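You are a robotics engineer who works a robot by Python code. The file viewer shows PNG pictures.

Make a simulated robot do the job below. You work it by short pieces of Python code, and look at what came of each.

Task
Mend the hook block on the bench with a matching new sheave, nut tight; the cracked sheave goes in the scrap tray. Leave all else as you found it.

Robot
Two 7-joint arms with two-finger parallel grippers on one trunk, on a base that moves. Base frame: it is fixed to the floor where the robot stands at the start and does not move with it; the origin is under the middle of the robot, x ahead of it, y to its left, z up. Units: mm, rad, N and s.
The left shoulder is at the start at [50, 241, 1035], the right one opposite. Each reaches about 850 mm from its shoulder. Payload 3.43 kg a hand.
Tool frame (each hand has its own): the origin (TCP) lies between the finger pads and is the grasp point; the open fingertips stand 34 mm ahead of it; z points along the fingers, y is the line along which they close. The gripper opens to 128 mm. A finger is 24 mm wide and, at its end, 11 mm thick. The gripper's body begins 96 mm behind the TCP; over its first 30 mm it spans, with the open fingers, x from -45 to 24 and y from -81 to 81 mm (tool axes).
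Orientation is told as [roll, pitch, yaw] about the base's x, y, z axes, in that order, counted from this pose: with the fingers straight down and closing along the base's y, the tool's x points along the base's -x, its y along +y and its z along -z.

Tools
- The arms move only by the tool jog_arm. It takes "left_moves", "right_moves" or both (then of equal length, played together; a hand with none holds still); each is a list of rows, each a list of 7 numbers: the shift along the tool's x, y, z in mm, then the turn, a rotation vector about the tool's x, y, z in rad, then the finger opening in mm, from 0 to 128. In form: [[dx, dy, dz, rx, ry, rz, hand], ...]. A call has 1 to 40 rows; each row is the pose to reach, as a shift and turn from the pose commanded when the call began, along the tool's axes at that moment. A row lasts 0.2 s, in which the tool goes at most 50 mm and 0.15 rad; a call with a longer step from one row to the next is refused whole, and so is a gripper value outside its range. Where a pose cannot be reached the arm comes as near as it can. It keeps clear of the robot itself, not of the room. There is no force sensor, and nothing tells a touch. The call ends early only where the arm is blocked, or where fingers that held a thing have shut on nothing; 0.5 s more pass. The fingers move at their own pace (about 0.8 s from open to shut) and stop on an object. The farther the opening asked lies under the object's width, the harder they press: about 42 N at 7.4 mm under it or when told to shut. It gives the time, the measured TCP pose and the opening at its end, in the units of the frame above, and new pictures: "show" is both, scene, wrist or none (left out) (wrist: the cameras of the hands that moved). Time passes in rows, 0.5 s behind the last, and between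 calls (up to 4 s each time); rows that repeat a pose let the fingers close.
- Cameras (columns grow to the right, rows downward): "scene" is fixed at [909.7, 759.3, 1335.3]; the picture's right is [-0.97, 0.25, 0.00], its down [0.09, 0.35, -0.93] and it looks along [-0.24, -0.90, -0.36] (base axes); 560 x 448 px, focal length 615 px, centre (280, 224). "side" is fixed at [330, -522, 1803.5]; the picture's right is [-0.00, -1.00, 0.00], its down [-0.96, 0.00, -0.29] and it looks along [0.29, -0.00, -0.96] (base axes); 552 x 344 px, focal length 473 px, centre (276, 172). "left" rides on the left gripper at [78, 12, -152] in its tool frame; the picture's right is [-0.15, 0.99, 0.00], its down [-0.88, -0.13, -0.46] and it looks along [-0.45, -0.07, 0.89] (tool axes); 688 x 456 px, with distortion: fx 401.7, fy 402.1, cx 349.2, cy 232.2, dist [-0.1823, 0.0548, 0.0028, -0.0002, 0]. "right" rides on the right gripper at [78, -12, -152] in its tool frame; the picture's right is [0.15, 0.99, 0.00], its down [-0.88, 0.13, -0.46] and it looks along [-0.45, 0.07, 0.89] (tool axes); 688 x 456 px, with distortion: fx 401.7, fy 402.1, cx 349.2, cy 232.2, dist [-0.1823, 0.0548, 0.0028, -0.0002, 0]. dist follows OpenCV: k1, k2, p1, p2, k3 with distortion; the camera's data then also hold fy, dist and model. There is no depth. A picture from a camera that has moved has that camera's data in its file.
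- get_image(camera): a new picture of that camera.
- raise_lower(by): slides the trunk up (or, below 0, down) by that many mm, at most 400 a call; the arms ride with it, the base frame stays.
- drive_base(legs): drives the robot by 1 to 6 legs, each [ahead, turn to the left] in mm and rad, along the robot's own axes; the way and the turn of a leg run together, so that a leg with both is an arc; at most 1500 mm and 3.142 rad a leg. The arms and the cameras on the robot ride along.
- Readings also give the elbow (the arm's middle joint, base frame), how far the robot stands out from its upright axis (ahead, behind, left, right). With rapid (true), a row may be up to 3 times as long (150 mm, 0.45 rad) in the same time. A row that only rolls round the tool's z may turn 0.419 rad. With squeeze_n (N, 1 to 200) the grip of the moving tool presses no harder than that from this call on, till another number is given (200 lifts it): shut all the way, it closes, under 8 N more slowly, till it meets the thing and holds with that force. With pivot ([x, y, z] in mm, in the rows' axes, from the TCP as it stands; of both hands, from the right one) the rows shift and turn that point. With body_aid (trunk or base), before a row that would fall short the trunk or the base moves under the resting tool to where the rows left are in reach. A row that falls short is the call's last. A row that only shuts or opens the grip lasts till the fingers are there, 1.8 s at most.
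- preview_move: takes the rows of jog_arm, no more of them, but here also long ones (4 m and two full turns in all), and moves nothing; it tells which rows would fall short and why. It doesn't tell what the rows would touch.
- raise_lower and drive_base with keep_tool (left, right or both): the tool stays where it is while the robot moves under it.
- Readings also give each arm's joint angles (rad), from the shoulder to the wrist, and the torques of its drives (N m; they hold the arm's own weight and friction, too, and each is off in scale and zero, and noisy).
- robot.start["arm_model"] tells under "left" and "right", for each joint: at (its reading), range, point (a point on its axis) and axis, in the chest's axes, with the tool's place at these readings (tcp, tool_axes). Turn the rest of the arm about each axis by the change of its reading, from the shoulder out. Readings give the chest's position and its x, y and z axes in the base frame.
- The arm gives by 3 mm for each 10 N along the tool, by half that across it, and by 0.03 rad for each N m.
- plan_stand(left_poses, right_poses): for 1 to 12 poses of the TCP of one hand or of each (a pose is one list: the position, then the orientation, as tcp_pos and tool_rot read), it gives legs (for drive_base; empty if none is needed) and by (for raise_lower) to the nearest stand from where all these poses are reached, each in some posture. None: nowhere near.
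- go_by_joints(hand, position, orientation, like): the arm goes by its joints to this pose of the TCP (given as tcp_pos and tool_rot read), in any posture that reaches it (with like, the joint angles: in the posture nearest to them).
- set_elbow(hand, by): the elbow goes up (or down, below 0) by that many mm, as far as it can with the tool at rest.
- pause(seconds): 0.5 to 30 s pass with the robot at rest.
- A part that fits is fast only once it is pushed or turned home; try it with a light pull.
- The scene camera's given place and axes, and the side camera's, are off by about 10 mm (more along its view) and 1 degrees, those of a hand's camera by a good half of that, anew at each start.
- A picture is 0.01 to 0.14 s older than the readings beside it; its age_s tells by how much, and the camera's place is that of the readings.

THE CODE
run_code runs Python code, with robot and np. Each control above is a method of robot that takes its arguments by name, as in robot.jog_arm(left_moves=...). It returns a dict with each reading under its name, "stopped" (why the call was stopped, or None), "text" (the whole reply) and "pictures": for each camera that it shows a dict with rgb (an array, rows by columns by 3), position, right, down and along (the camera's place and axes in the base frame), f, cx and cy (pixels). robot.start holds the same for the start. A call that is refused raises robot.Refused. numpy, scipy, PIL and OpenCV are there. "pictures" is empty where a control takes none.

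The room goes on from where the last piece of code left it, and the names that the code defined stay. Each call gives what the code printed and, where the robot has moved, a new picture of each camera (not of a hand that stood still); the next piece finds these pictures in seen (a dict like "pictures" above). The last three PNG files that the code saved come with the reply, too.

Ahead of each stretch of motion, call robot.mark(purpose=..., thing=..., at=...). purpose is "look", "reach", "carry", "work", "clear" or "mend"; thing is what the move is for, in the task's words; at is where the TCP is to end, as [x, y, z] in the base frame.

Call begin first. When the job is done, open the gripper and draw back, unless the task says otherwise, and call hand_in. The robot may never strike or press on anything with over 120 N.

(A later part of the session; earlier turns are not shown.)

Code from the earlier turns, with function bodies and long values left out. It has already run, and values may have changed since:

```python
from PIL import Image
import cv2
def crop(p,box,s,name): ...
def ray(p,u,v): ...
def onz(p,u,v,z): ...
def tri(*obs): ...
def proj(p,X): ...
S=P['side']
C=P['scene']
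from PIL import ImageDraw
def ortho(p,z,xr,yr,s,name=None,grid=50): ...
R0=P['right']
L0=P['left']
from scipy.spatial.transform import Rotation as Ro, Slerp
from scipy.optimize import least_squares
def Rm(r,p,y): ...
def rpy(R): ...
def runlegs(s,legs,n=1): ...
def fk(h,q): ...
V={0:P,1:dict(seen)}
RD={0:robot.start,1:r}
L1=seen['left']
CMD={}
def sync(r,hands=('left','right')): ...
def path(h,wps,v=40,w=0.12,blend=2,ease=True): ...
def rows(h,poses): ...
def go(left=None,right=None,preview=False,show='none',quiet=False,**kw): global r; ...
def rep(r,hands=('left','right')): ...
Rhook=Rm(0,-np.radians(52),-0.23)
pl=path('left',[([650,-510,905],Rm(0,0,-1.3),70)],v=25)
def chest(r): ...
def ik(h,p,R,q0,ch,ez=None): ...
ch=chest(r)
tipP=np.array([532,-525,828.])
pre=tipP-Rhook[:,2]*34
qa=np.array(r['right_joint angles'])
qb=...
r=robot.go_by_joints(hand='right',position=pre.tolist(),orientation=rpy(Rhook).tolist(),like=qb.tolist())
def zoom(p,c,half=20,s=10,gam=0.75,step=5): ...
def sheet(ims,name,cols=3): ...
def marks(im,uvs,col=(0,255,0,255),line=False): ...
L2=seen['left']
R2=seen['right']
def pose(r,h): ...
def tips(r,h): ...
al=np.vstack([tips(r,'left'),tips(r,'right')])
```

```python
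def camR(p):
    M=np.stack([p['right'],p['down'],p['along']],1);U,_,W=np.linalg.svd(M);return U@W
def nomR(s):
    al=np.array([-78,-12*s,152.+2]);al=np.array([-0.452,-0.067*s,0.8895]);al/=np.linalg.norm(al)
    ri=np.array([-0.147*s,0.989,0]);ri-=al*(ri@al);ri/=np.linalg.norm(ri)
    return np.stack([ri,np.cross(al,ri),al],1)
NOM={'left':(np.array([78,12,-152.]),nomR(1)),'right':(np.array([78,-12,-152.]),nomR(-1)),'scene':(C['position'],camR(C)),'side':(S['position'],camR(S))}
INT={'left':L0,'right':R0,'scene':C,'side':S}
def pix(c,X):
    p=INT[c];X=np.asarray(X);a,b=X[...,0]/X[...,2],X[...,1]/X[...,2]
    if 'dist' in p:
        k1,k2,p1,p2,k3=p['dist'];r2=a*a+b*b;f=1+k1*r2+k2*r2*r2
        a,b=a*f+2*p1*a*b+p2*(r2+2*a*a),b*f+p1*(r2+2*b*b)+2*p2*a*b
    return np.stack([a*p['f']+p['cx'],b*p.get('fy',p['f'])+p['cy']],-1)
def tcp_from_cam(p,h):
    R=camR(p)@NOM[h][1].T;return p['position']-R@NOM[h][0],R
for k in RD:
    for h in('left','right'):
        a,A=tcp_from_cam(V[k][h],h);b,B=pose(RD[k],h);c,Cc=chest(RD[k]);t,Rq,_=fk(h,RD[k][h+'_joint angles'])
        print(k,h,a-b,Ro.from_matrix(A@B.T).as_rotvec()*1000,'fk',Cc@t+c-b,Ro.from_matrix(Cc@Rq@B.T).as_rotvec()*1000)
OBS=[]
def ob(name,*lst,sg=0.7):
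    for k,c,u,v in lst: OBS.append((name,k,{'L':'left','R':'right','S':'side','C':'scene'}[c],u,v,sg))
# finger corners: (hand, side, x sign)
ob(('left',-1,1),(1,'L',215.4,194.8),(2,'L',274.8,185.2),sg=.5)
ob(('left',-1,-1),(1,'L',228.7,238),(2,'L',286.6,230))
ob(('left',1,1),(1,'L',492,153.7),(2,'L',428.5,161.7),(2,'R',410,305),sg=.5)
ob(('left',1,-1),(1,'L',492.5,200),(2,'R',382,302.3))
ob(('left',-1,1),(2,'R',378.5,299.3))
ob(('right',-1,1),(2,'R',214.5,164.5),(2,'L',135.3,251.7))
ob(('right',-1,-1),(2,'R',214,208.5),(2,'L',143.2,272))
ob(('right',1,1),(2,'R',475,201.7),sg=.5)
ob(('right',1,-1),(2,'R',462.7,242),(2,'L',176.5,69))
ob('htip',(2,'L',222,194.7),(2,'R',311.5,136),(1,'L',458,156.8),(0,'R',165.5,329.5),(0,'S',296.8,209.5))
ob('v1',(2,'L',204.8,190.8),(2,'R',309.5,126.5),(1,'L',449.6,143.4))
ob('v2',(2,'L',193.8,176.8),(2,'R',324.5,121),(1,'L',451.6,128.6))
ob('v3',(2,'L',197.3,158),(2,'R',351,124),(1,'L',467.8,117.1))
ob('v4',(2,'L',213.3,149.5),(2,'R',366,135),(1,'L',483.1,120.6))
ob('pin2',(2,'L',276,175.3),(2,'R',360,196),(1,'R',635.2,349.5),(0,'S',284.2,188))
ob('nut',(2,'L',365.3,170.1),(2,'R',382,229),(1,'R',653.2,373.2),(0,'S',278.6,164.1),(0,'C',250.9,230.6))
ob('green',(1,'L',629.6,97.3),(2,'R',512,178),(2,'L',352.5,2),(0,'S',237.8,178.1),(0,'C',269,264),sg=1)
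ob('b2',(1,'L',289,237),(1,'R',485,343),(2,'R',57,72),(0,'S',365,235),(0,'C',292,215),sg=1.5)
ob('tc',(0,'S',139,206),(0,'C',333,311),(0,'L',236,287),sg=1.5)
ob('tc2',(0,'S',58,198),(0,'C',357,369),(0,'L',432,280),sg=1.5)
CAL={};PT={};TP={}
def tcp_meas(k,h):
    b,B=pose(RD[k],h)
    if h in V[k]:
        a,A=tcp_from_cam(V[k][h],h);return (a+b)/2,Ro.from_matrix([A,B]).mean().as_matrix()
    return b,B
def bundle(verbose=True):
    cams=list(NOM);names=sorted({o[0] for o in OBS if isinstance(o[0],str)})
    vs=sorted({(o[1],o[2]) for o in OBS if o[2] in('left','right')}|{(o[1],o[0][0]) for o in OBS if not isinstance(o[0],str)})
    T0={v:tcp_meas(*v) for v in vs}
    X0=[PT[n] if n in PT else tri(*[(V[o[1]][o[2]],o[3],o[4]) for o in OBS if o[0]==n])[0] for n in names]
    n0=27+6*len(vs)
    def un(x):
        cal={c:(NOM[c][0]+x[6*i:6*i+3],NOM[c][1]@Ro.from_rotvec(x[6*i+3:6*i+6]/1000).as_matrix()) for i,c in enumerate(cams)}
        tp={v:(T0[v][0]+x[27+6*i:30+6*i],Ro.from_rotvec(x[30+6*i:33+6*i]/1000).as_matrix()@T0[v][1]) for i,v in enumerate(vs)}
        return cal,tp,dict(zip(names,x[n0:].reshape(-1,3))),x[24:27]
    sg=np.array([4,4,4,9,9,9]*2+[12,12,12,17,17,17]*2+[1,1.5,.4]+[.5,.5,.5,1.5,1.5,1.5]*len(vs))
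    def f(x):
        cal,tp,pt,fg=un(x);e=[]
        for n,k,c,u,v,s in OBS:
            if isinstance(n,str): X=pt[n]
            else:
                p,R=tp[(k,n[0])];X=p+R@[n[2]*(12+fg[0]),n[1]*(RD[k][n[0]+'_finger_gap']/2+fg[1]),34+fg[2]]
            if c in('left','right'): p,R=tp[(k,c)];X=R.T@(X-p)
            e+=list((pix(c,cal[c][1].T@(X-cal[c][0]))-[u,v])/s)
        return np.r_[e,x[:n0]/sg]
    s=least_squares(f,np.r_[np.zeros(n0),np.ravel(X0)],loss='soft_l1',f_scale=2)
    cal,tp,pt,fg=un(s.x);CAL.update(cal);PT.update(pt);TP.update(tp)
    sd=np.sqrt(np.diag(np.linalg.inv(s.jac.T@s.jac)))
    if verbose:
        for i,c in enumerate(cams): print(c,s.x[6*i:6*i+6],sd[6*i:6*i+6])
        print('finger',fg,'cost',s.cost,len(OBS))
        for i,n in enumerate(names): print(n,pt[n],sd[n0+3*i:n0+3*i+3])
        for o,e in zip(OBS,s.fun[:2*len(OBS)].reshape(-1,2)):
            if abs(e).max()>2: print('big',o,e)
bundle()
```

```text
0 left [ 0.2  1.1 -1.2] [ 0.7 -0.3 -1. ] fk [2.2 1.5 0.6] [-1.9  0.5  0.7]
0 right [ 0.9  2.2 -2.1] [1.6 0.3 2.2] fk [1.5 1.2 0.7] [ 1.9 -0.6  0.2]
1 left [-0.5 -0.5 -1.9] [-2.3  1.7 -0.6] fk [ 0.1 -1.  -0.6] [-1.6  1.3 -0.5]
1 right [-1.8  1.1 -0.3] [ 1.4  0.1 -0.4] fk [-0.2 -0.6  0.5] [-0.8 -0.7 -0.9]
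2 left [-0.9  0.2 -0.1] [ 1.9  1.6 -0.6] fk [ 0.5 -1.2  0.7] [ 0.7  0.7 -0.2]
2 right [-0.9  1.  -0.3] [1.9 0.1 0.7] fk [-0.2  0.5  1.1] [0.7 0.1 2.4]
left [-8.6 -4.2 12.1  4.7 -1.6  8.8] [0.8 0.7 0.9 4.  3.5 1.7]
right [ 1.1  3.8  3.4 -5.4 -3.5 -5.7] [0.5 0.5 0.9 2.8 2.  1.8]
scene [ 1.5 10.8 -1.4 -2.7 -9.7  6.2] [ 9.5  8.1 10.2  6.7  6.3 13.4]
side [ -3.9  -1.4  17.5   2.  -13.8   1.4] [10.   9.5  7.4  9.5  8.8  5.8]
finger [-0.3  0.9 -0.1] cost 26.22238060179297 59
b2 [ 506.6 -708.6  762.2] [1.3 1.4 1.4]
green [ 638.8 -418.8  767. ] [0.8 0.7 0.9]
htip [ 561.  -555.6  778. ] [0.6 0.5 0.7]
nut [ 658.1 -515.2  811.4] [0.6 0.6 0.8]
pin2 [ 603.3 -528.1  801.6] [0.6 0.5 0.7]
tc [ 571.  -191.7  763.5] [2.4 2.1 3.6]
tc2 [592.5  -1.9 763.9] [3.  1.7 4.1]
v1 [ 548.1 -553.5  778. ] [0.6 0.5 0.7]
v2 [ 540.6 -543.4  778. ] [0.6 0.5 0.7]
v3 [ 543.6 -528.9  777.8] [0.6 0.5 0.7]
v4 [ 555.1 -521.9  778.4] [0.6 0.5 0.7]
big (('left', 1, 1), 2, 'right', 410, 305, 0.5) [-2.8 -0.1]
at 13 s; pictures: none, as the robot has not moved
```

```python
import inspect
_old=dict(NOM)
def bundle(verbose=True,only=None):
    cams=list(NOM);names=sorted({o[0] for o in OBS if isinstance(o[0],str)})
    vs=sorted({(o[1],o[2]) for o in OBS if o[2] in('left','right')}|{(o[1],o[0][0]) for o in OBS if not isinstance(o[0],str)})
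    T0={v:tcp_meas(*v) for v in vs}
    X0=[PT[n] if n in PT else tri(*[(V[o[1]][o[2]],o[3],o[4]) for o in OBS if o[0]==n])[0] for n in names]
    n0=27+6*len(vs)
    def un(x):
        cal={c:(NOM[c][0]+NOM[c][1]@x[6*i:6*i+3],NOM[c][1]@Ro.from_rotvec(x[6*i+3:6*i+6]/1000).as_matrix()) for i,c in enumerate(cams)}
        tp={v:(T0[v][0]+x[27+6*i:30+6*i],Ro.from_rotvec(x[30+6*i:33+6*i]/1000).as_matrix()@T0[v][1]) for i,v in enumerate(vs)}
        return cal,tp,dict(zip(names,x[n0:].reshape(-1,3))),x[24:27]
    sg=np.array([4,4,12,9,9,9]*2+[10,10,25,17,17,17]*2+[1,1.5,.4]+[.5,.5,.5,1.5,1.5,1.5]*len(vs))
    def f(x):
        cal,tp,pt,fg=un(x);e=[]
        for n,k,c,u,v,s in OBS:
            if isinstance(n,str): X=pt[n]
            else:
                p,R=tp[(k,n[0])];X=p+R@[n[2]*(12+fg[0]),n[1]*(RD[k][n[0]+'_finger_gap']/2+fg[1]),34+fg[2]]
            if c in('left','right'): p,R=tp[(k,c)];X=R.T@(X-p)
            e+=list((pix(c,cal[c][1].T@(X-cal[c][0]))-[u,v])/s)
        return np.r_[e,x[:n0]/sg]
    s=least_squares(f,np.r_[np.zeros(n0),np.ravel(X0)],loss='soft_l1',f_scale=2)
    cal,tp,pt,fg=un(s.x);CAL.update(cal);PT.update(pt);TP.update(tp)
    sd=np.sqrt(np.diag(np.linalg.inv(s.jac.T@s.jac)))
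    if verbose:
        for i,c in enumerate(cams): print(c,s.x[6*i:6*i+6],sd[6*i:6*i+6])
        print('finger',fg,'cost',s.cost,len(OBS))
        for i,n in enumerate(names):
            if only is None or n in only: print(n,pt[n],sd[n0+3*i:n0+3*i+3])
        for o,e in zip(OBS,s.fun[:2*len(OBS)].reshape(-1,2)):
            if abs(e).max()>2: print('big',o,e)
bundle()
def cam(k,c,tp=None):
    p=dict(V[k][c]);t,R=CAL[c]
    if c in('left','right'):
        a,A=tp or TP.get((k,c)) or tcp_meas(k,c);t=a+A@t;R=A@R
    p.update(position=t,right=R[:,0],down=R[:,1],along=R[:,2]);return p
def circ(c,rad,z,n=72):
    a=np.linspace(0,2*np.pi,n+1);return np.stack([c[0]+rad*np.cos(a),c[1]+rad*np.sin(a),z+0*a],1)
l=cam(2,'left');rr=cam(2,'right');N=PT['nut']
print('nut d',np.linalg.norm(onz(l,340.7,169,N[2])-onz(l,390,169,N[2])),'pin d',np.linalg.norm(onz(l,359.7,169,N[2])-onz(l,370.7,169,N[2])))
print('plate r',np.linalg.norm((onz(l,419.3,160,799)-N)[:2]),np.linalg.norm((onz(l,365,213.3,799)-N)[:2]),np.linalg.norm((onz(l,365,107.3,799)-N)[:2]))
def oncyl(p,u,v,c,rad):
    o,d=ray(p,u,v);e=o[:2]-c[:2];a=d[:2]@d[:2];b=e@d[:2];t=(-b-np.sqrt(max(b*b-a*(e@e-rad*rad),0)))/a;return o+t*d
print('nut',[oncyl(rr,382,v,N,14)[2].round(1) for v in(213.5,224.3)],'boss',oncyl(rr,384,209.7,N,7))
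print('sheaves',[oncyl(rr,386,v,N,28.5)[2].round(1) for v in(159,167,170,173,183,186)])
im=zoom(rr,(385,180),(55,60),9,step=10)
for rad,z in[(14,N[2]),(14,N[2]-9),(32,N[2]-12.5),(32,758)]: marks(im,proj(rr,circ(N,rad,z)),line=True,col=(0,255,0,130))
im.save('a.png')
```

```text
left [-3.   2.6 15.3  4.7 -1.2  8.8] [0.7 0.8 0.8 3.9 3.5 1.7]
right [ 3.9 -2.1  3.1 -5.9 -3.5 -5.7] [0.5 0.7 0.8 2.8 2.  1.8]
scene [ -0.3   1.7 -17.5  -4.9  -8.4   5.6] [ 8.2  8.6 12.7  6.1  5.9 13.3]
side [ -0.4  -0.2 -21.6   3.2 -12.    0.9] [8.4 8.7 7.4 8.2 7.8 5.7]
finger [-0.3  0.8 -0. ] cost 20.15479450036743 59
b2 [ 506.7 -708.6  762.2] [1.3 1.4 1.4]
green [ 638.8 -418.9  767. ] [0.8 0.7 0.9]
htip [ 561.  -555.6  777.9] [0.6 0.5 0.7]
nut [ 658.  -515.2  811.4] [0.6 0.6 0.8]
pin2 [ 603.3 -528.1  801.6] [0.6 0.5 0.7]
tc [ 570.6 -191.2  763.7] [2.3 2.1 3.6]
tc2 [592.2  -1.6 763.8] [3.  1.7 4.1]
v1 [ 548.2 -553.5  778. ] [0.6 0.5 0.7]
v2 [ 540.7 -543.4  778. ] [0.6 0.5 0.7]
v3 [ 543.6 -528.9  777.8] [0.6 0.5 0.7]
v4 [ 555.2 -521.9  778.4] [0.6 0.5 0.7]
big (('left', 1, 1), 2, 'right', 410, 305, 0.5) [-2.9 -0.1]
nut d 29.654333287066542 pin d 6.612456660202723
plate r 34.71698056132177 33.83987542616343 35.80449277583019
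nut [np.float64(802.5), np.float64(811.0)] boss [ 651.  -515.2  797.5]
sheaves [np.float64(763.2), np.float64(769.7), np.float64(772.1), np.float64(774.5), np.float64(782.3), np.float64(784.7)]
at 13 s; pictures: a.png
```

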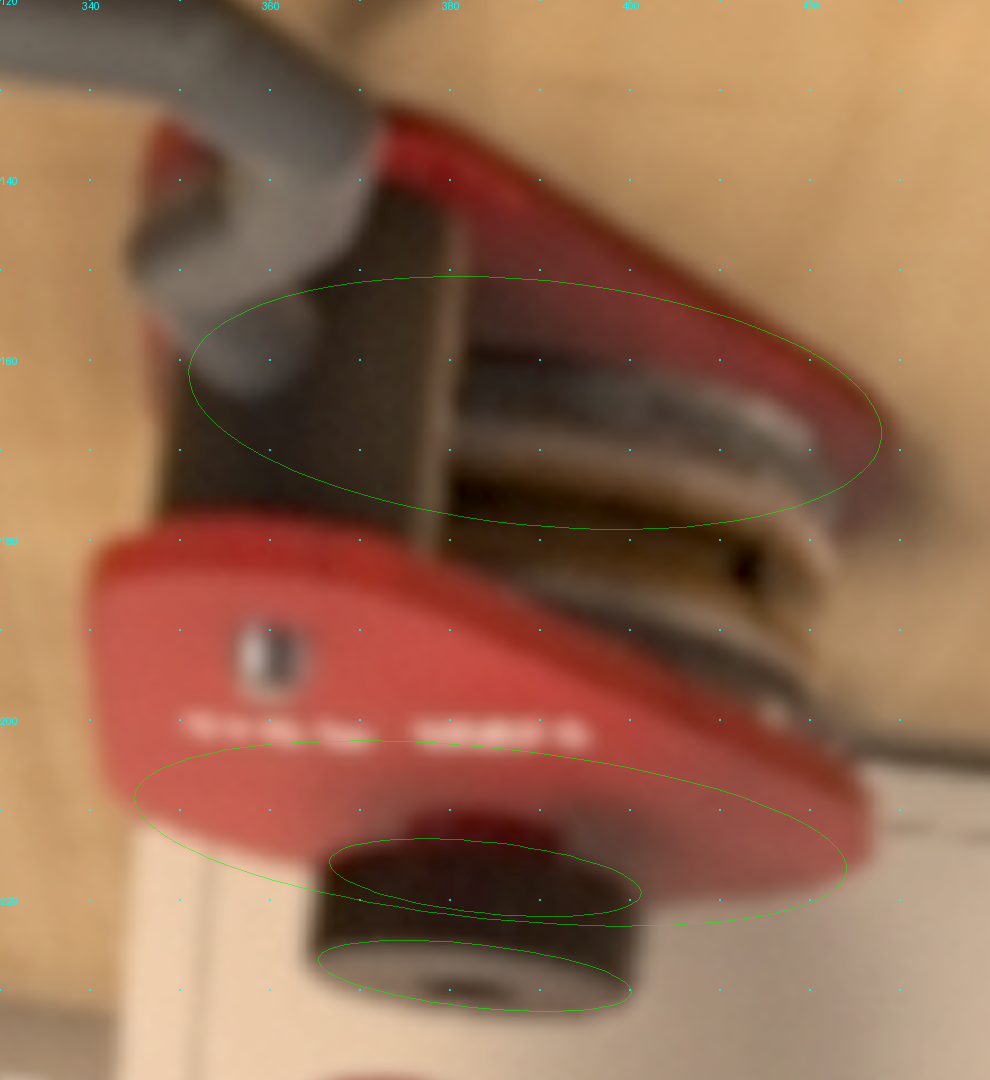

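```python
Rhook=Rm(0,-np.radians(52),-0.21)
tipH=np.array([567,-541,774.]);gH=tipH-34*Rhook[:,2]
robot.mark(purpose="reach",thing="hook of the hook block",at=gH.tolist())
pr=path('right',[(gH+[-8,2,22],Rhook,75),(gH,Rhook,60)],v=14)
pr+=[[gH,Rhook,46],[gH,Rhook,0],[gH,Rhook,0]]
go(right=pr)
```

```text
right t 15.4 pos [541.3, -536.3, 794.5] rot [0.004, -0.911, -0.213] err [ 0.5 -0.9 -0.4] [ 2. -4.  0.] gap 40.6 
  q [1.684, 0.34, -2.033, 2.232, -2.74, 1.208, -1.337] tq [11.98, 0.11, 5.33, 0.51, -0.79, 0.2, 0.05] elbow [239.6, -746.9, 1057.7] chest [189.1, -271.8, 1035.7]
at 15 s; pictures: scene, right, side
```

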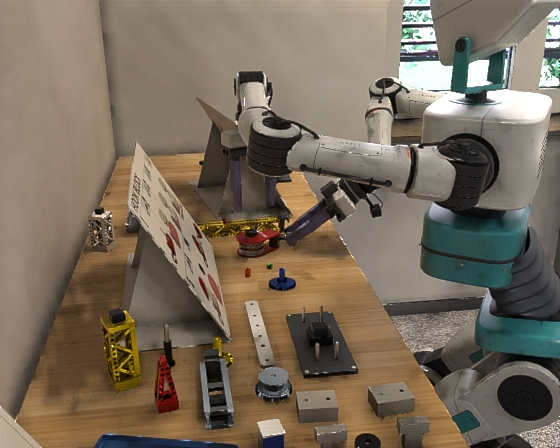

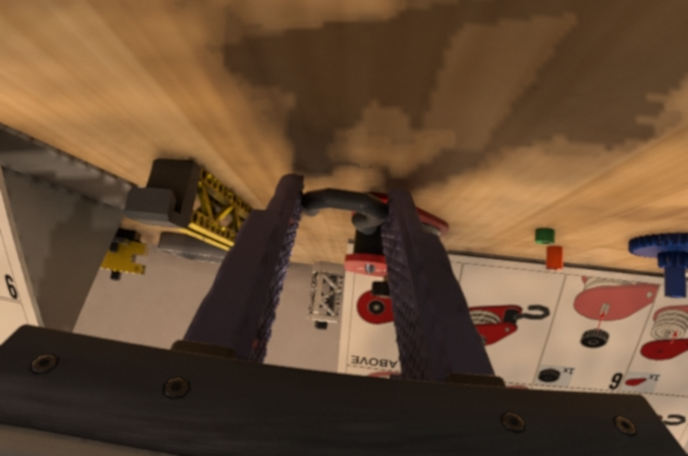

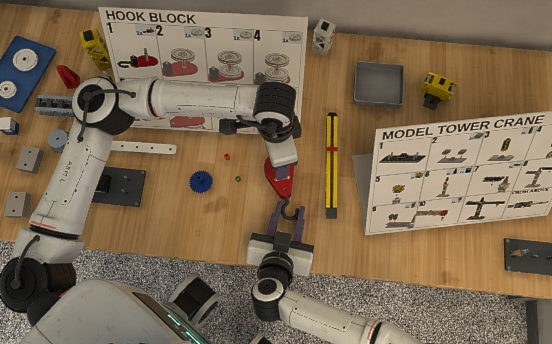

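```python
def snap(cams=('left','right')):
    k=max(V)+1;V[k]={}
    for c in cams:
        g=robot.get_image(camera=c);V[k][c]=g['pictures'][c]
    RD[k]=r;CM[k]={h:[np.copy(x) for x in CMD[h]] for h in CMD}
    return k
CM={}
k=snap();print(k)
def fitcirc(p,c,rad,z,sign=0,w=2.0,ang=(0,360),chan=None,fixr=False,it=2,n=120):
    """fit a horizontal circle at height z; sign +1: brighter outside"""
    a=p['rgb'].astype('f4');g=a.mean(2) if chan is None else a@np.array(chan,'f4')
    g=cv2.GaussianBlur(g,(0,0),0.6);c=np.array(c[:2],float)
    angs=[ang] if np.isscalar(ang[0]) else ang
    th=np.radians(np.concatenate([np.arange(a0,a1,360/n) for a0,a1 in angs]))
    for _ in range(it):
        rs=np.arange(-w,w+.01,0.05)+rad;pts=[]
        for t in th:
            X=np.stack([c[0]+rs*np.cos(t),c[1]+rs*np.sin(t),z+0*rs],1);uv=proj(p,X).astype('f4')
            from scipy.ndimage import map_coordinates
            s=map_coordinates(g,[uv[:,1],uv[:,0]],order=1)
            from scipy.ndimage import gaussian_filter1d
            d=gaussian_filter1d(s,5,order=1,mode='nearest');d=abs(d) if sign==0 else d*sign
            pts.append(X[d.argmax(),:2])
        pts=np.array(pts)
        s=least_squares(lambda v:np.linalg.norm(pts-v[:2],axis=1)-(rad if fixr else v[2]),[*c,rad],loss='cauchy',f_scale=0.15)
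        c,rad=s.x[:2],s.x[2];w=max(w*0.6,0.8)
    return np.round([*c,rad,np.median(abs(s.fun))],2).tolist()
print(fitcirc(cam(2,'left'),N,15,N[2],1,chan=[1,0,0]))
TP[(k,'left')]=TP[(2,'left')]
l=cam(k,'left')
print(fitcirc(l,N,15,N[2],1,chan=[1,0,0],w=4,it=3), TP[(2,'left')][0],rpy(TP[(2,'left')][1])*1000)
zoom(l,(290,165),(140,70),5,step=10).save('a.png')
```

```text
3
[657.99, -515.36, 14.74, 0.12]
[657.74, -515.26, 14.74, 0.08] [ 650.5 -509.8  902.9] [   -3.2    -1.  -1296.4]
at 15 s; pictures: a.png
```

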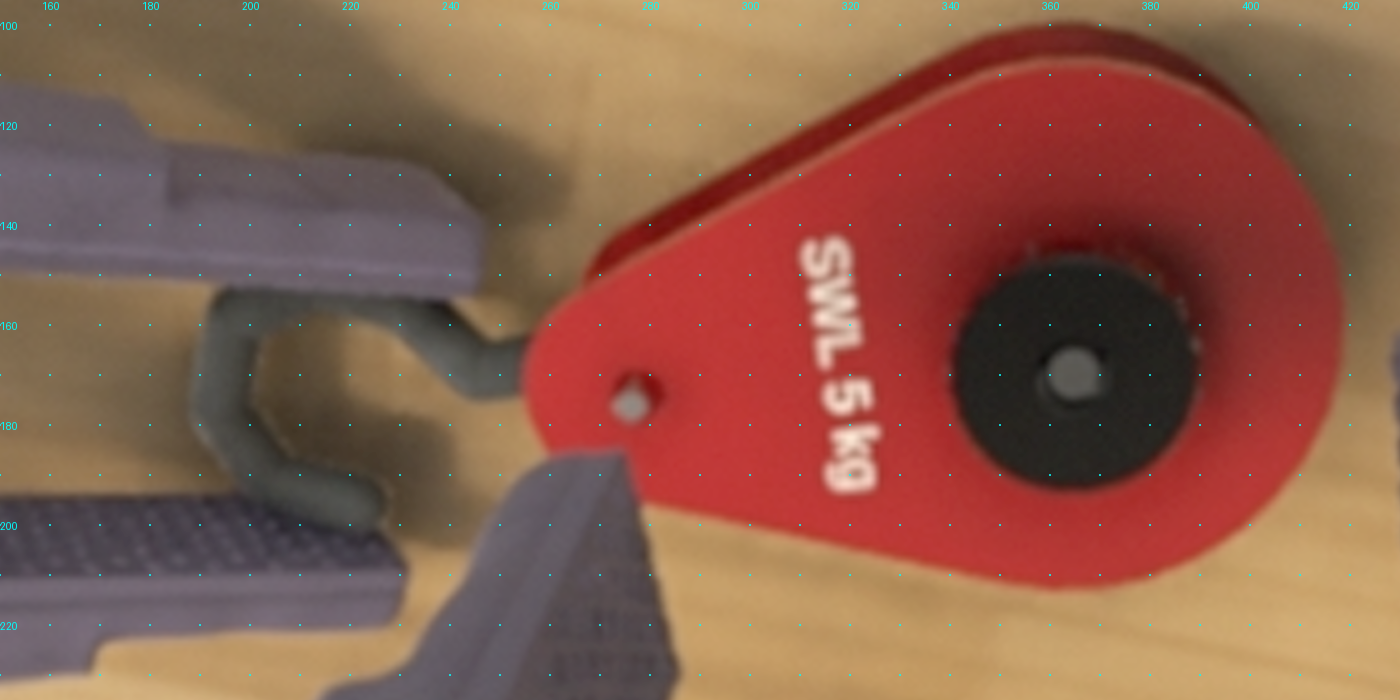

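```python
CMD['left'][0]=CMD['left'][0]+[0.6,0,-1.6]
N=np.array([657.8,-515.3,811.4])
gN=np.array([N[0],N[1],834.5])
robot.mark(purpose="reach",thing="nut",at=gN.tolist())
go(left=path('left',[(gN+[0,0,30],None,48),(gN,None,44,15)],v=25))
k=snap()
def tcp_meas(k,h):
    b,B=pose(RD[k],h);ps=[b];Rs=[B]
    if h in V[k]:
        a,A=tcp_from_cam(V[k][h],h);ps.append(a);Rs.append(A)
    c,Cc=chest(RD[k]);t,Rq,_=fk(h,RD[k][h+'_joint angles']);ps.append(Cc@t+c-[0,0,.5]);Rs.append(Cc@Rq)
    return np.mean(ps,0),Ro.from_matrix(Rs).mean().as_matrix()
l=cam(k,'left');print(tcp_meas(k,'left')[0],fitcirc(l,N,15,N[2],1,chan=[1,0,0],w=3,it=3))
rr=cam(k,'right')
sheet([marks(zoom(l,(355,215),(90,70),5,step=10),proj(l,tips(r,'left'))),marks(zoom(rr,(365,280),50,7),proj(rr,tips(r,'left')))],'a.png')
```

```text
left t 16.9 pos [656.8, -515.6, 835.4] rot [0.002, -0.001, -1.297] err [-1.  -0.3  0.9] [-0. -2.  3.] gap 45.6 
  q [1.621, 0.456, -1.531, 1.456, -1.534, 1.635, -2.73] tq [18.99, 1.93, 7.46, 1.23, 0.11, -0.05, 0.11] elbow [678.4, -213.4, 1052.1] chest [189.1, -271.8, 1035.7]
[ 657.  -515.8  834.4] [657.85, -515.53, 14.89, 0.09]
at 17 s; pictures: scene, left, side, a.png
```

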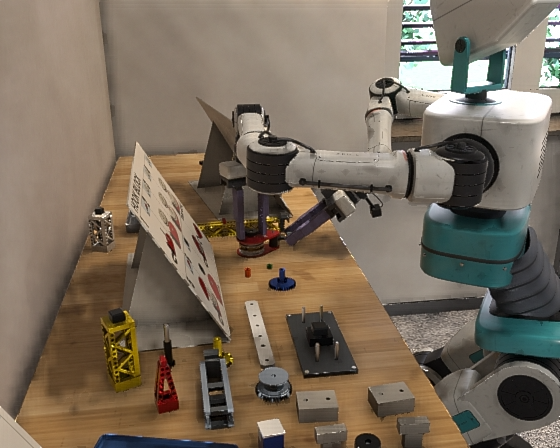

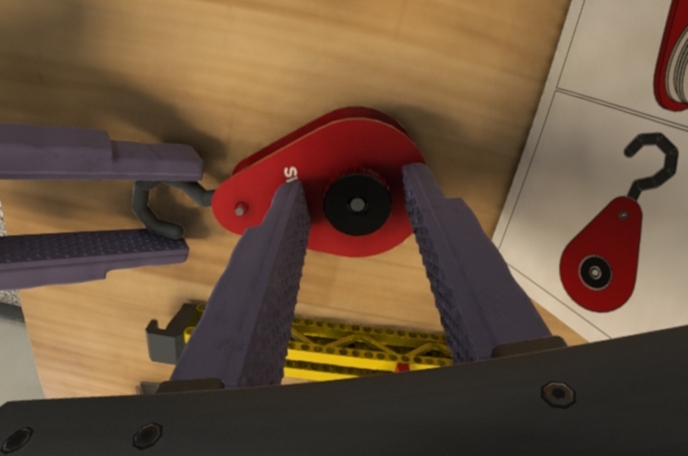

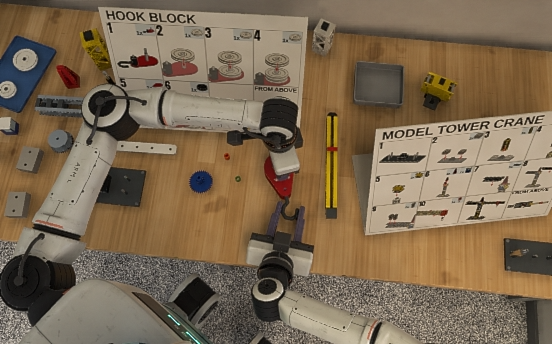

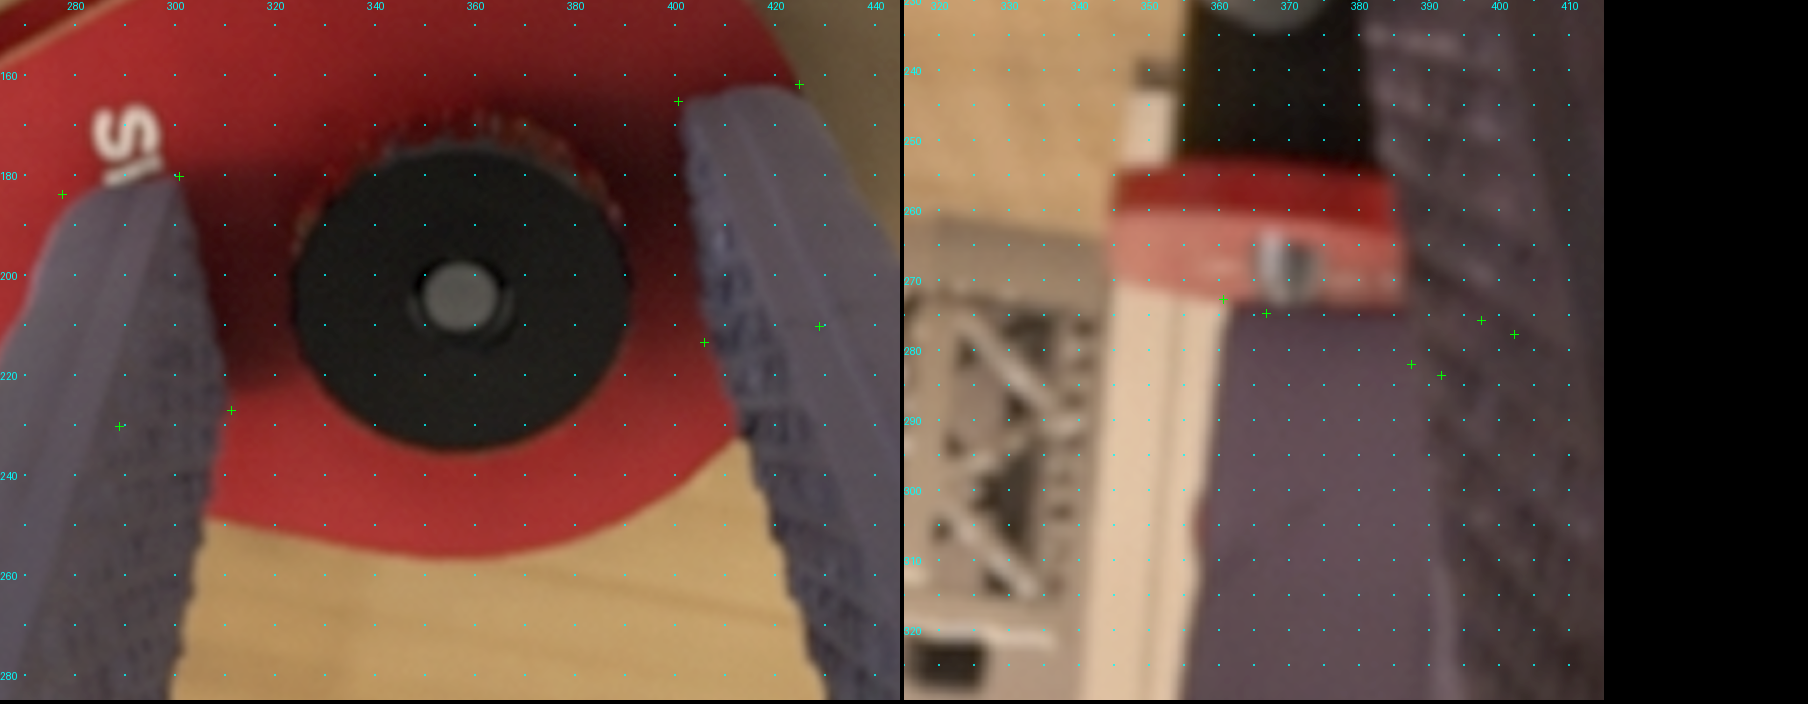

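```python
K_nut0=k
def rows(h,poses):
    p,R,g=CMD[h];out=[];last=np.zeros(3)
    for a,b,c in poses:
        w=Ro.from_matrix(R.T@b).as_rotvec();n=np.linalg.norm(w)
        if n>1e-6:
            w2=w*(1-2*np.pi/n)
            if np.linalg.norm(w2-last)<np.linalg.norm(w-last): w=w2
        last=w;out.append([*map(float,R.T@(a-p)),*map(float,w),float(np.clip(c,0,128))])
    return out
def Yw(y): return Rm(0,0,y)
def intool(h,p=None):
    q=dict(p);t,R=CAL[h];q.update(position=t,right=R[:,0],down=R[:,1],along=R[:,2]);return q
gN=gN+[0.5,0.1,0]
robot.mark(purpose="work",thing="nut",at=gN.tolist())
go(left=[[gN,Yw(-1.3),36],[gN,Yw(-1.3),0],[gN,Yw(-1.3),0]]+[[gN,Yw(-1.3+a),0] for a in(0.08,0.2,0.35,0.55,0.8,1.0)])
rep(r,['right'])
k=snap();l=cam(k,'left');print(k,tcp_meas(k,'left')[0])
zoom(l,(355,205),(90,70),6,step=10).save('a.png')
```

```text
left t 19.6 pos [658.1, -514.8, 836.1] rot [0.003, -0.004, -0.301] err [-0.2  0.4  1.6] [ 2. -5. -1.] gap 28.6 
  q [1.63, 0.456, -1.546, 1.454, -1.527, 1.628, -1.735] tq [18.68, 1.0, 8.13, 1.64, 1.16, -0.08, 0.07] elbow [676.2, -216.8, 1051.6] chest [189.6, -271.7, 1035.9]
right t 19.6 pos [541.3, -536.3, 794.5] rot [0.002, -0.911, -0.213] err [ 0.5 -0.9 -0.4] [ 0. -4. -1.] gap 40.6 
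  q [1.681, 0.342, -2.035, 2.232, -2.744, 1.206, -1.335] tq [12.12, 0.17, 5.3, 0.74, -0.76, 0.16, 0.02] elbow [237.4, -746.7, 1059.6] chest [189.6, -271.7, 1035.9]
5 [ 658.6 -515.5  834.6]
at 20 s; pictures: scene, left, side, a.png
```

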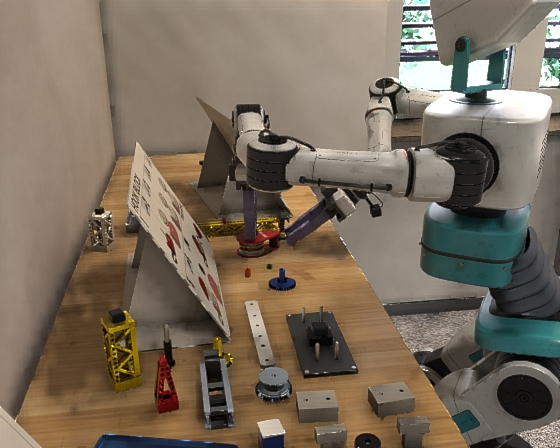

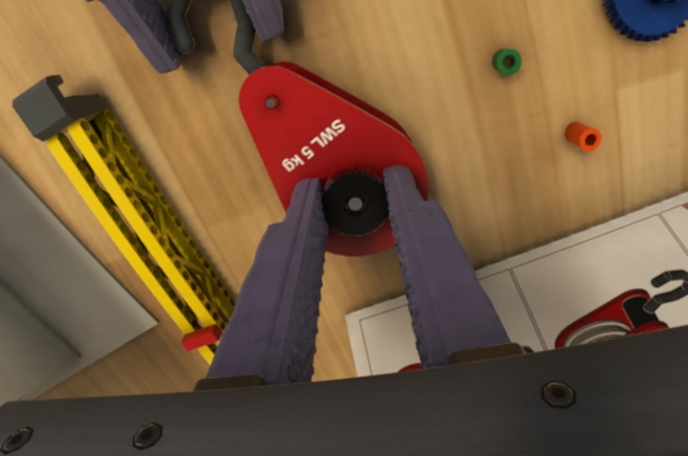

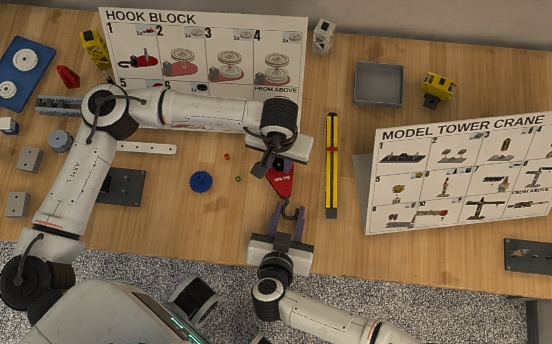

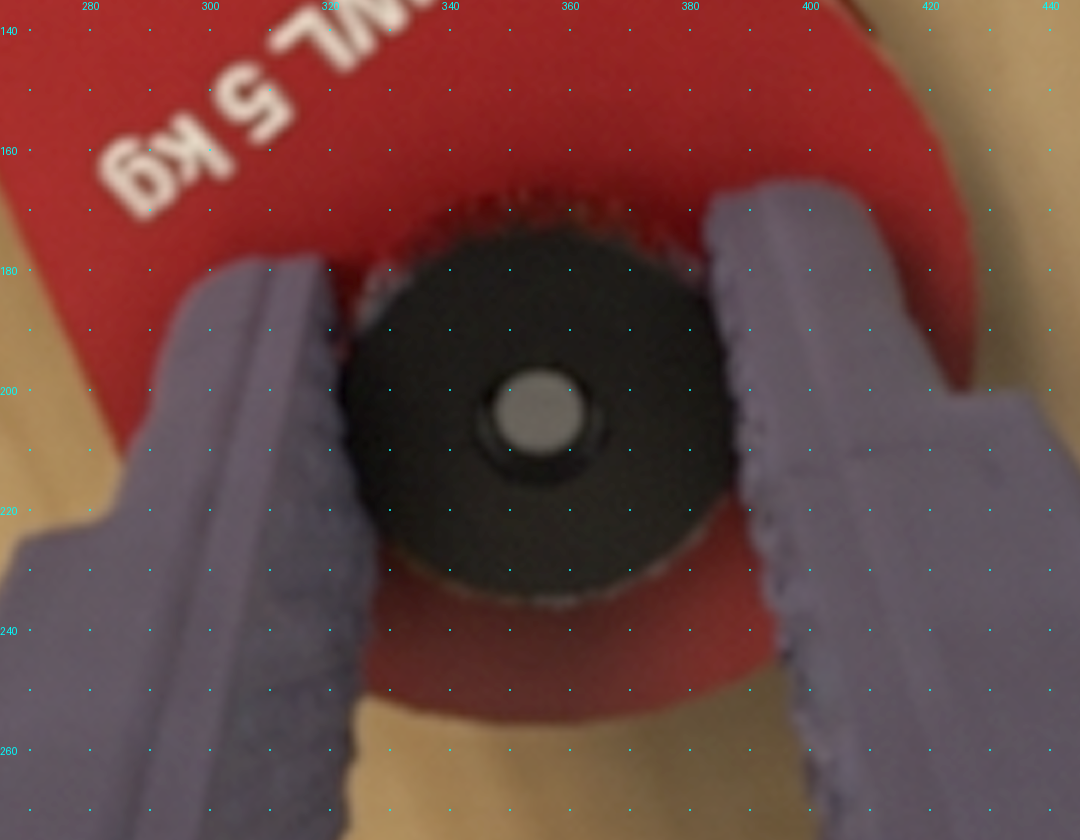

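```python
def twist(y0,y1,p0,p1,g=0,step=0.36):
    n=int(np.ceil(abs(y1-y0)/step))+1
    w=np.r_[0.5,np.ones(n-2),0.5] if n>2 else np.ones(n);s=np.cumsum(w)/w.sum()
    return [[np.array(p0)+(np.array(p1)-p0)*a,Yw(y0+(y1-y0)*a),g] for a in s]
def nutview(k,zt=811.4):
    l=cam(k,'left',(np.array([0,0,834.5]),Yw(0)))
    a=fitcirc(l,[0,0],15,zt,1,chan=[1,0,0],w=2.5,it=3,ang=[(-55,55),(125,235)])
    b=fitcirc(l,a,3.3,zt,-1,w=1.5,it=3,n=48)
    return a,b,round(b[0]-a[0],2)
go(left=twist(-0.3,2.0,gN,gN+[0,0,1.3]));rep(r,['right'])
k=snap();print(k,tcp_meas(k,'left')[0])
for j in(4,5,k): print(j,nutview(j))
sheet([zoom(V[j]['left'],(355,205),45,6,step=10) for j in(4,5,k)],'a.png')
```

```text
left t 22.0 pos [657.6, -514.7, 836.5] rot [0.002, -0.002, 1.999] err [-0.7  0.5  0.7] [ 1.  3. -1.] gap 28.6 
  q [1.656, 0.454, -1.581, 1.449, -1.496, 1.609, 0.559] tq [22.81, 1.37, 9.49, 1.14, 0.22, 0.0, 0.08] elbow [678.6, -217.7, 1059.4] chest [189.6, -271.8, 1035.5]
right t 22.0 pos [541.5, -536.5, 794.5] rot [0.003, -0.91, -0.218] err [ 0.7 -1.1 -0.4] [ 1. -3. -6.] gap 40.6 
  q [1.682, 0.34, -2.033, 2.231, -2.74, 1.21, -1.333] tq [11.63, -0.13, 5.47, 0.71, -0.88, 0.02, -0.06] elbow [242.1, -746.0, 1061.8] chest [189.6, -271.8, 1035.5]
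6 [ 658.2 -515.   835.6]
4 ([0.25, 0.71, 14.64, 0.06], [-0.64, 0.88, 3.08, 0.04], -0.89)
5 ([-0.56, 0.03, 14.69, 0.08], [-1.11, -0.01, 3.1, 0.03], -0.55)
6 ([-0.22, -0.12, 14.58, 0.05], [-1.34, 0.01, 3.05, 0.05], -1.12)
at 22 s; pictures: scene, left, side, a.png
```

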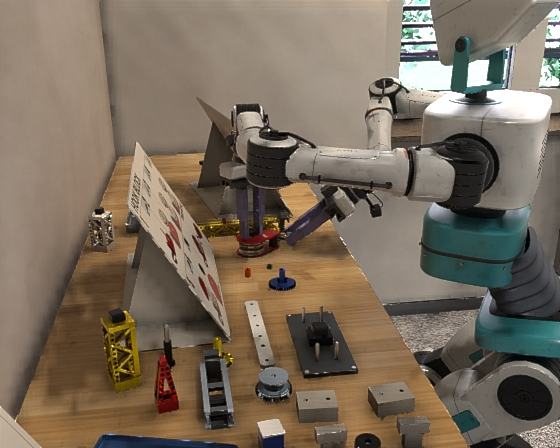

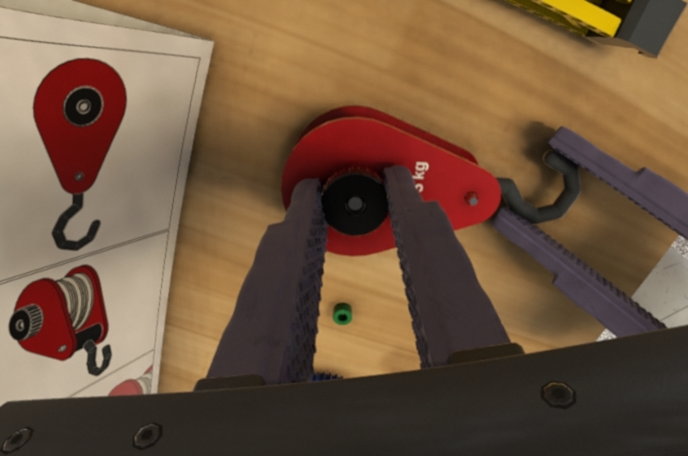

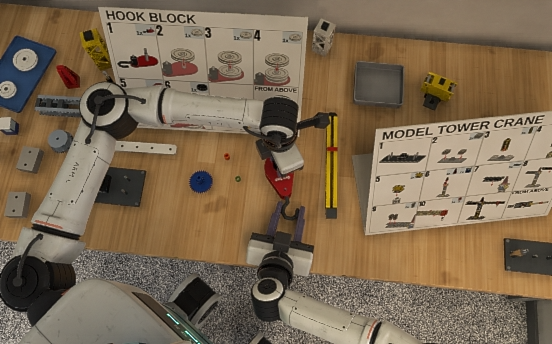

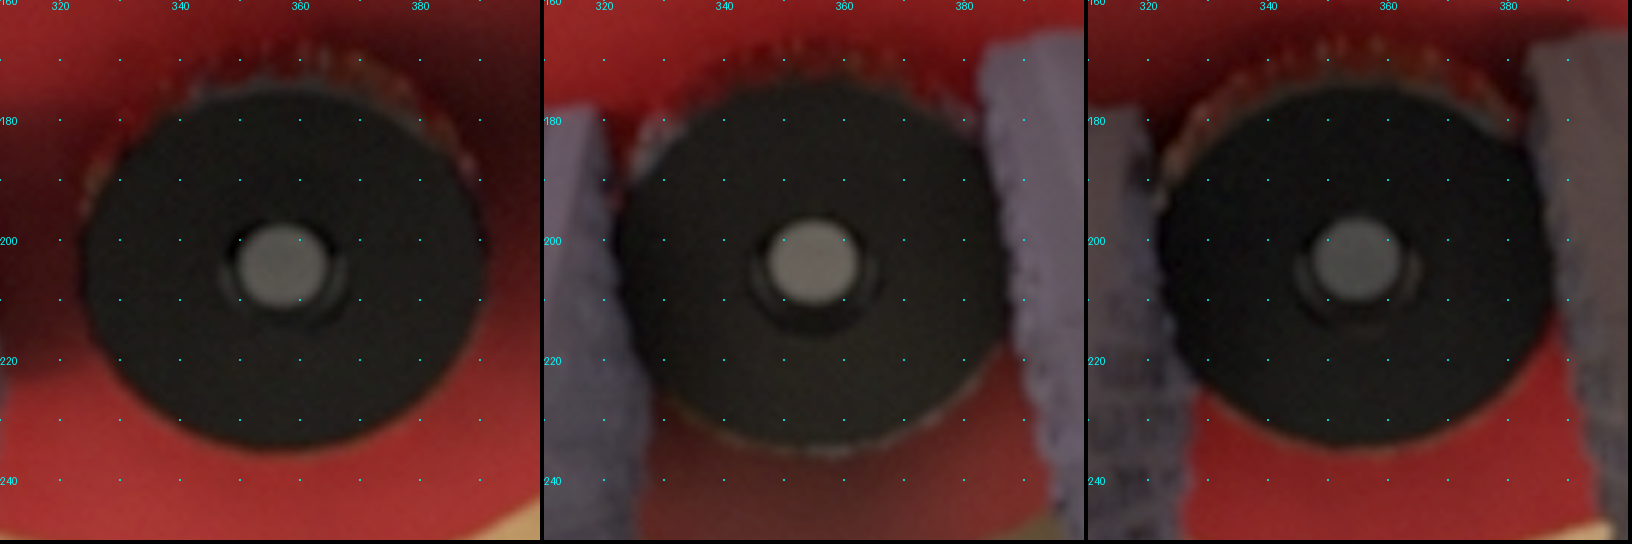

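```python
def shift(a,b,box):
    x0,y0,x1,y1=box
    A=a['rgb'][y0:y1,x0:x1].astype('f4');B=b['rgb'][y0-8:y1+8,x0-8:x1+8].astype('f4')
    A=cv2.resize(A,None,fx=8,fy=8,interpolation=cv2.INTER_CUBIC);B=cv2.resize(B,None,fx=8,fy=8,interpolation=cv2.INTER_CUBIC)
    m=cv2.matchTemplate(B,A,cv2.TM_CCOEFF_NORMED);_,s,_,loc=cv2.minMaxLoc(m)
    return loc[0]/8-8,loc[1]/8-8,round(s,3)
go(left=twist(2.0,4.25,gN+[0,0,1.3],gN+[0,0,1.8]));rep(r,['right'])
k=snap();print(k,tcp_meas(k,'left')[0],nutview(k))
for j in (4,5,6,7): print(j,shift(V[3]['right'],V[j]['right'],(338,242,378,266)),shift(V[3]['right'],V[j]['right'],(425,205,460,240)),shift(V[3]['right'],V[j]['right'],(525,220,570,275)))
sheet([zoom(V[j]['left'],(355,205),45,6,step=10) for j in(4,6,k)]+[zoom(V[j]['right'],(375,265),45,6,step=10) for j in(3,6,k)],'a.png')
```

```text
left t 24.1 pos [657.2, -516.0, 835.4] rot [0.004, -0.003, -2.033] err [-1.1 -0.8 -0.9] [-4. -2.  0.] gap 28.6 
  q [1.71, 0.456, -1.648, 1.456, -1.449, 1.567, 2.81] tq [20.65, 1.35, 9.51, 0.66, -0.05, 0.09, 0.01] elbow [676.7, -213.6, 1071.9] chest [188.8, -272.7, 1032.0]
right t 24.1 pos [541.5, -536.1, 794.4] rot [0.004, -0.912, -0.214] err [ 0.7 -0.7 -0.5] [ 1. -5. -1.] gap 40.6 
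  q [1.691, 0.344, -2.03, 2.236, -2.731, 1.204, -1.339] tq [12.49, 0.59, 5.22, -0.05, -0.61, 0.49, 0.04] elbow [238.7, -745.7, 1057.2] chest [188.8, -272.7, 1032.0]
7 [ 657.2 -515.6  835.5] ([-0.14, -0.09, 14.58, 0.06], [-1.54, 0.05, 3.02, 0.05], -1.4)
4 (0.125, 0.0, 0.997) (0.5, 0.375, 0.991) (0.0, 0.0, 0.994)
5 (0.0, 0.125, 0.993) (0.625, 0.375, 0.985) (-0.125, 0.0, 0.995)
6 (0.125, 0.0, 0.998) (0.5, 0.375, 0.991) (1.0, -0.125, 0.995)
7 (0.0, 0.125, 0.996) (0.5, 0.5, 0.993) (-1.0, -0.25, 0.993)
at 24 s; pictures: scene, left, side, a.png
```

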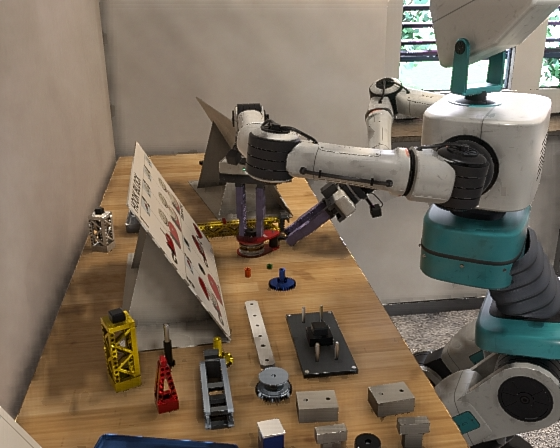

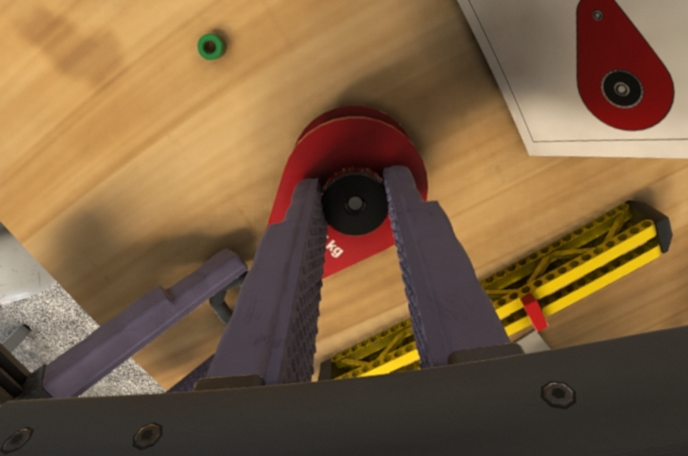

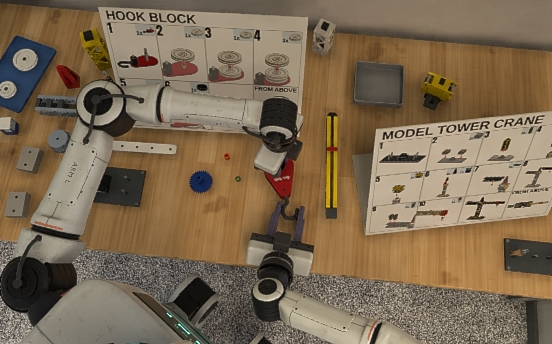

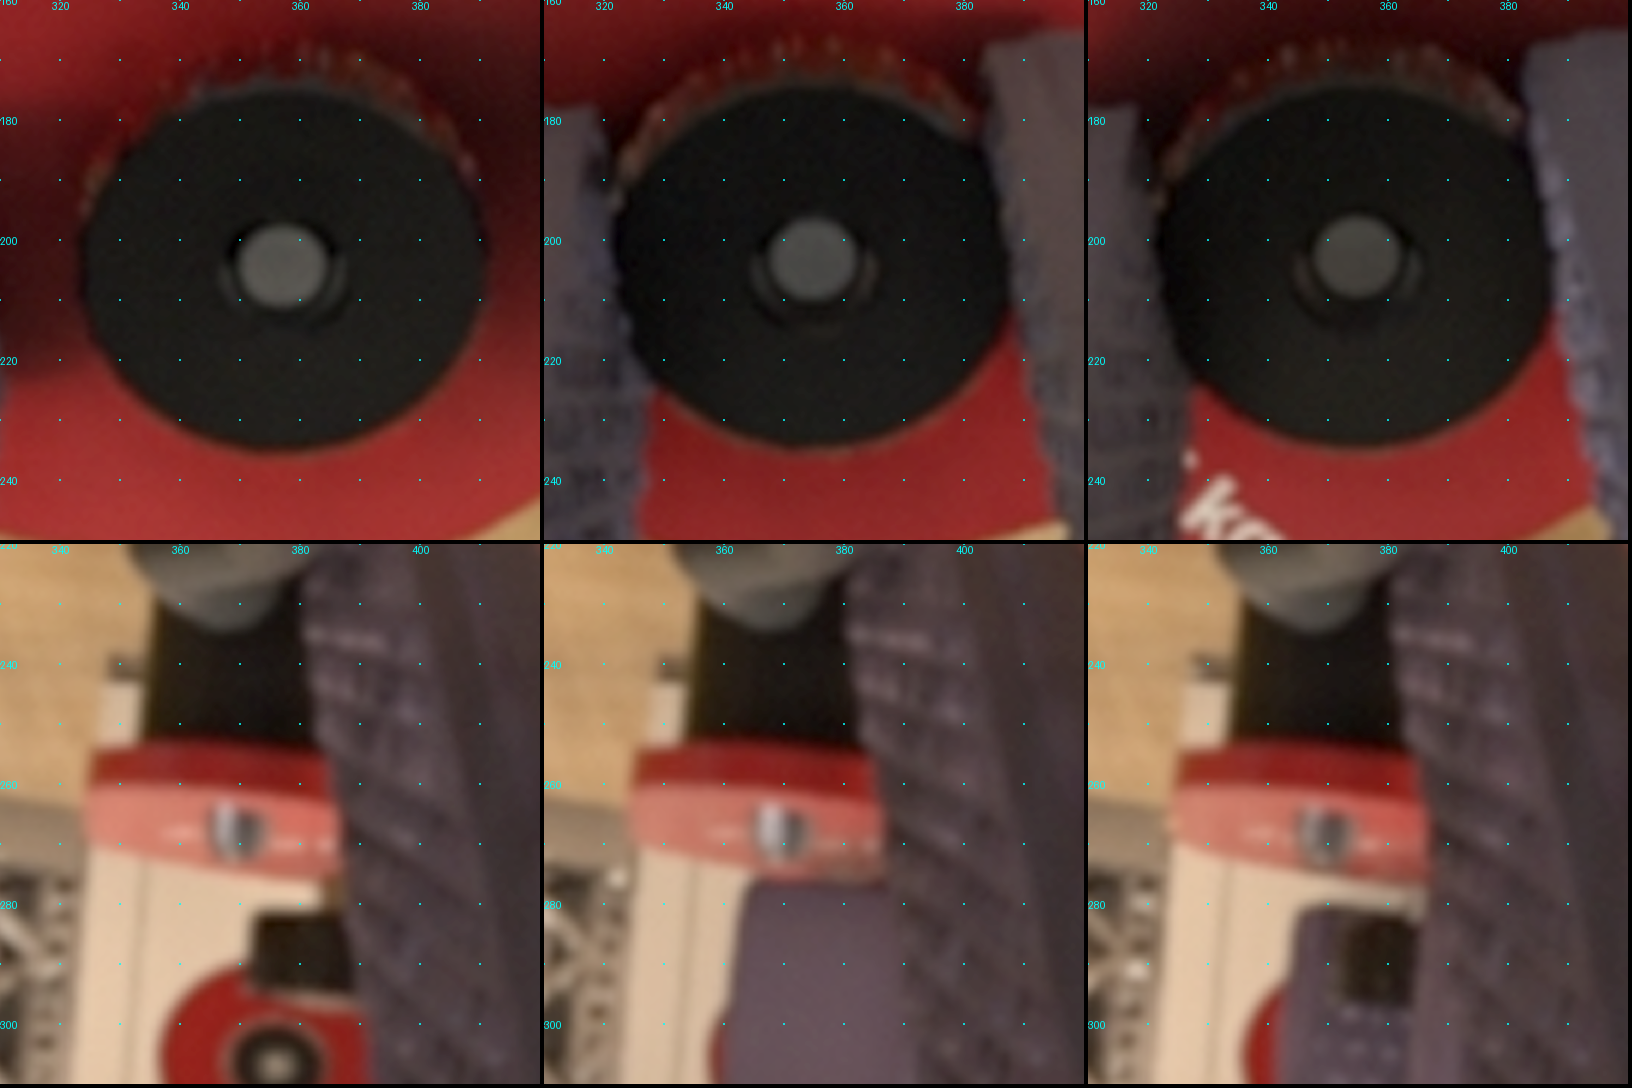

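```python
YA,YB=-1.35,4.25
def stroke(z0,rise,extra):
    p=CMD['left'][0].copy();a=np.array([gN[0],gN[1],z0])
    go(left=[[a,Yw(YB),42]]+twist(YB,YA,a,a,42,0.41),quiet=True)
    tw=twist(YA,YB,a,a+[0,0,rise],0,0.4)
    for i,f in zip((-3,-2,-1),(.33,.66,1)): tw[i][0]=tw[i][0]+[0,0,extra*f]
    go(left=[[a,Yw(YA),0]]+tw)
    k=snap();print(k,tcp_meas(k,'left')[0],nutview(k),shift(V[3]['right'],V[k]['right'],(338,242,378,266)),shift(V[7]['right'],V[k]['right'],(369,279,386,302)))
    return k
k=stroke(835.3,1.2,1.6)
sheet([zoom(V[j]['left'],(355,205),45,6,step=10) for j in(7,k)]+[zoom(V[j]['right'],(375,265),45,6,step=10) for j in(7,k)],'a.png',2)
```

```text
left t 32.5 pos [658.1, -515.3, 838.0] rot [0.002, -0.001, -2.03] err [-0.2 -0.1 -0.1] [-2. -1.  3.] gap 28.4 
  q [1.703, 0.456, -1.648, 1.456, -1.452, 1.566, 2.813] tq [21.03, 1.28, 8.46, 0.72, 0.19, 0.15, 0.1] elbow [679.7, -215.8, 1071.1] chest [189.0, -270.8, 1035.7]
8 [ 657.7 -514.7  836.9] ([0.59, -0.19, 14.62, 0.06], [-1.29, 0.12, 2.93, 0.07], -1.88) (0.0, 0.125, 0.998) (0.25, 1.0, 0.966)
at 32 s; pictures: scene, side, a.png
```

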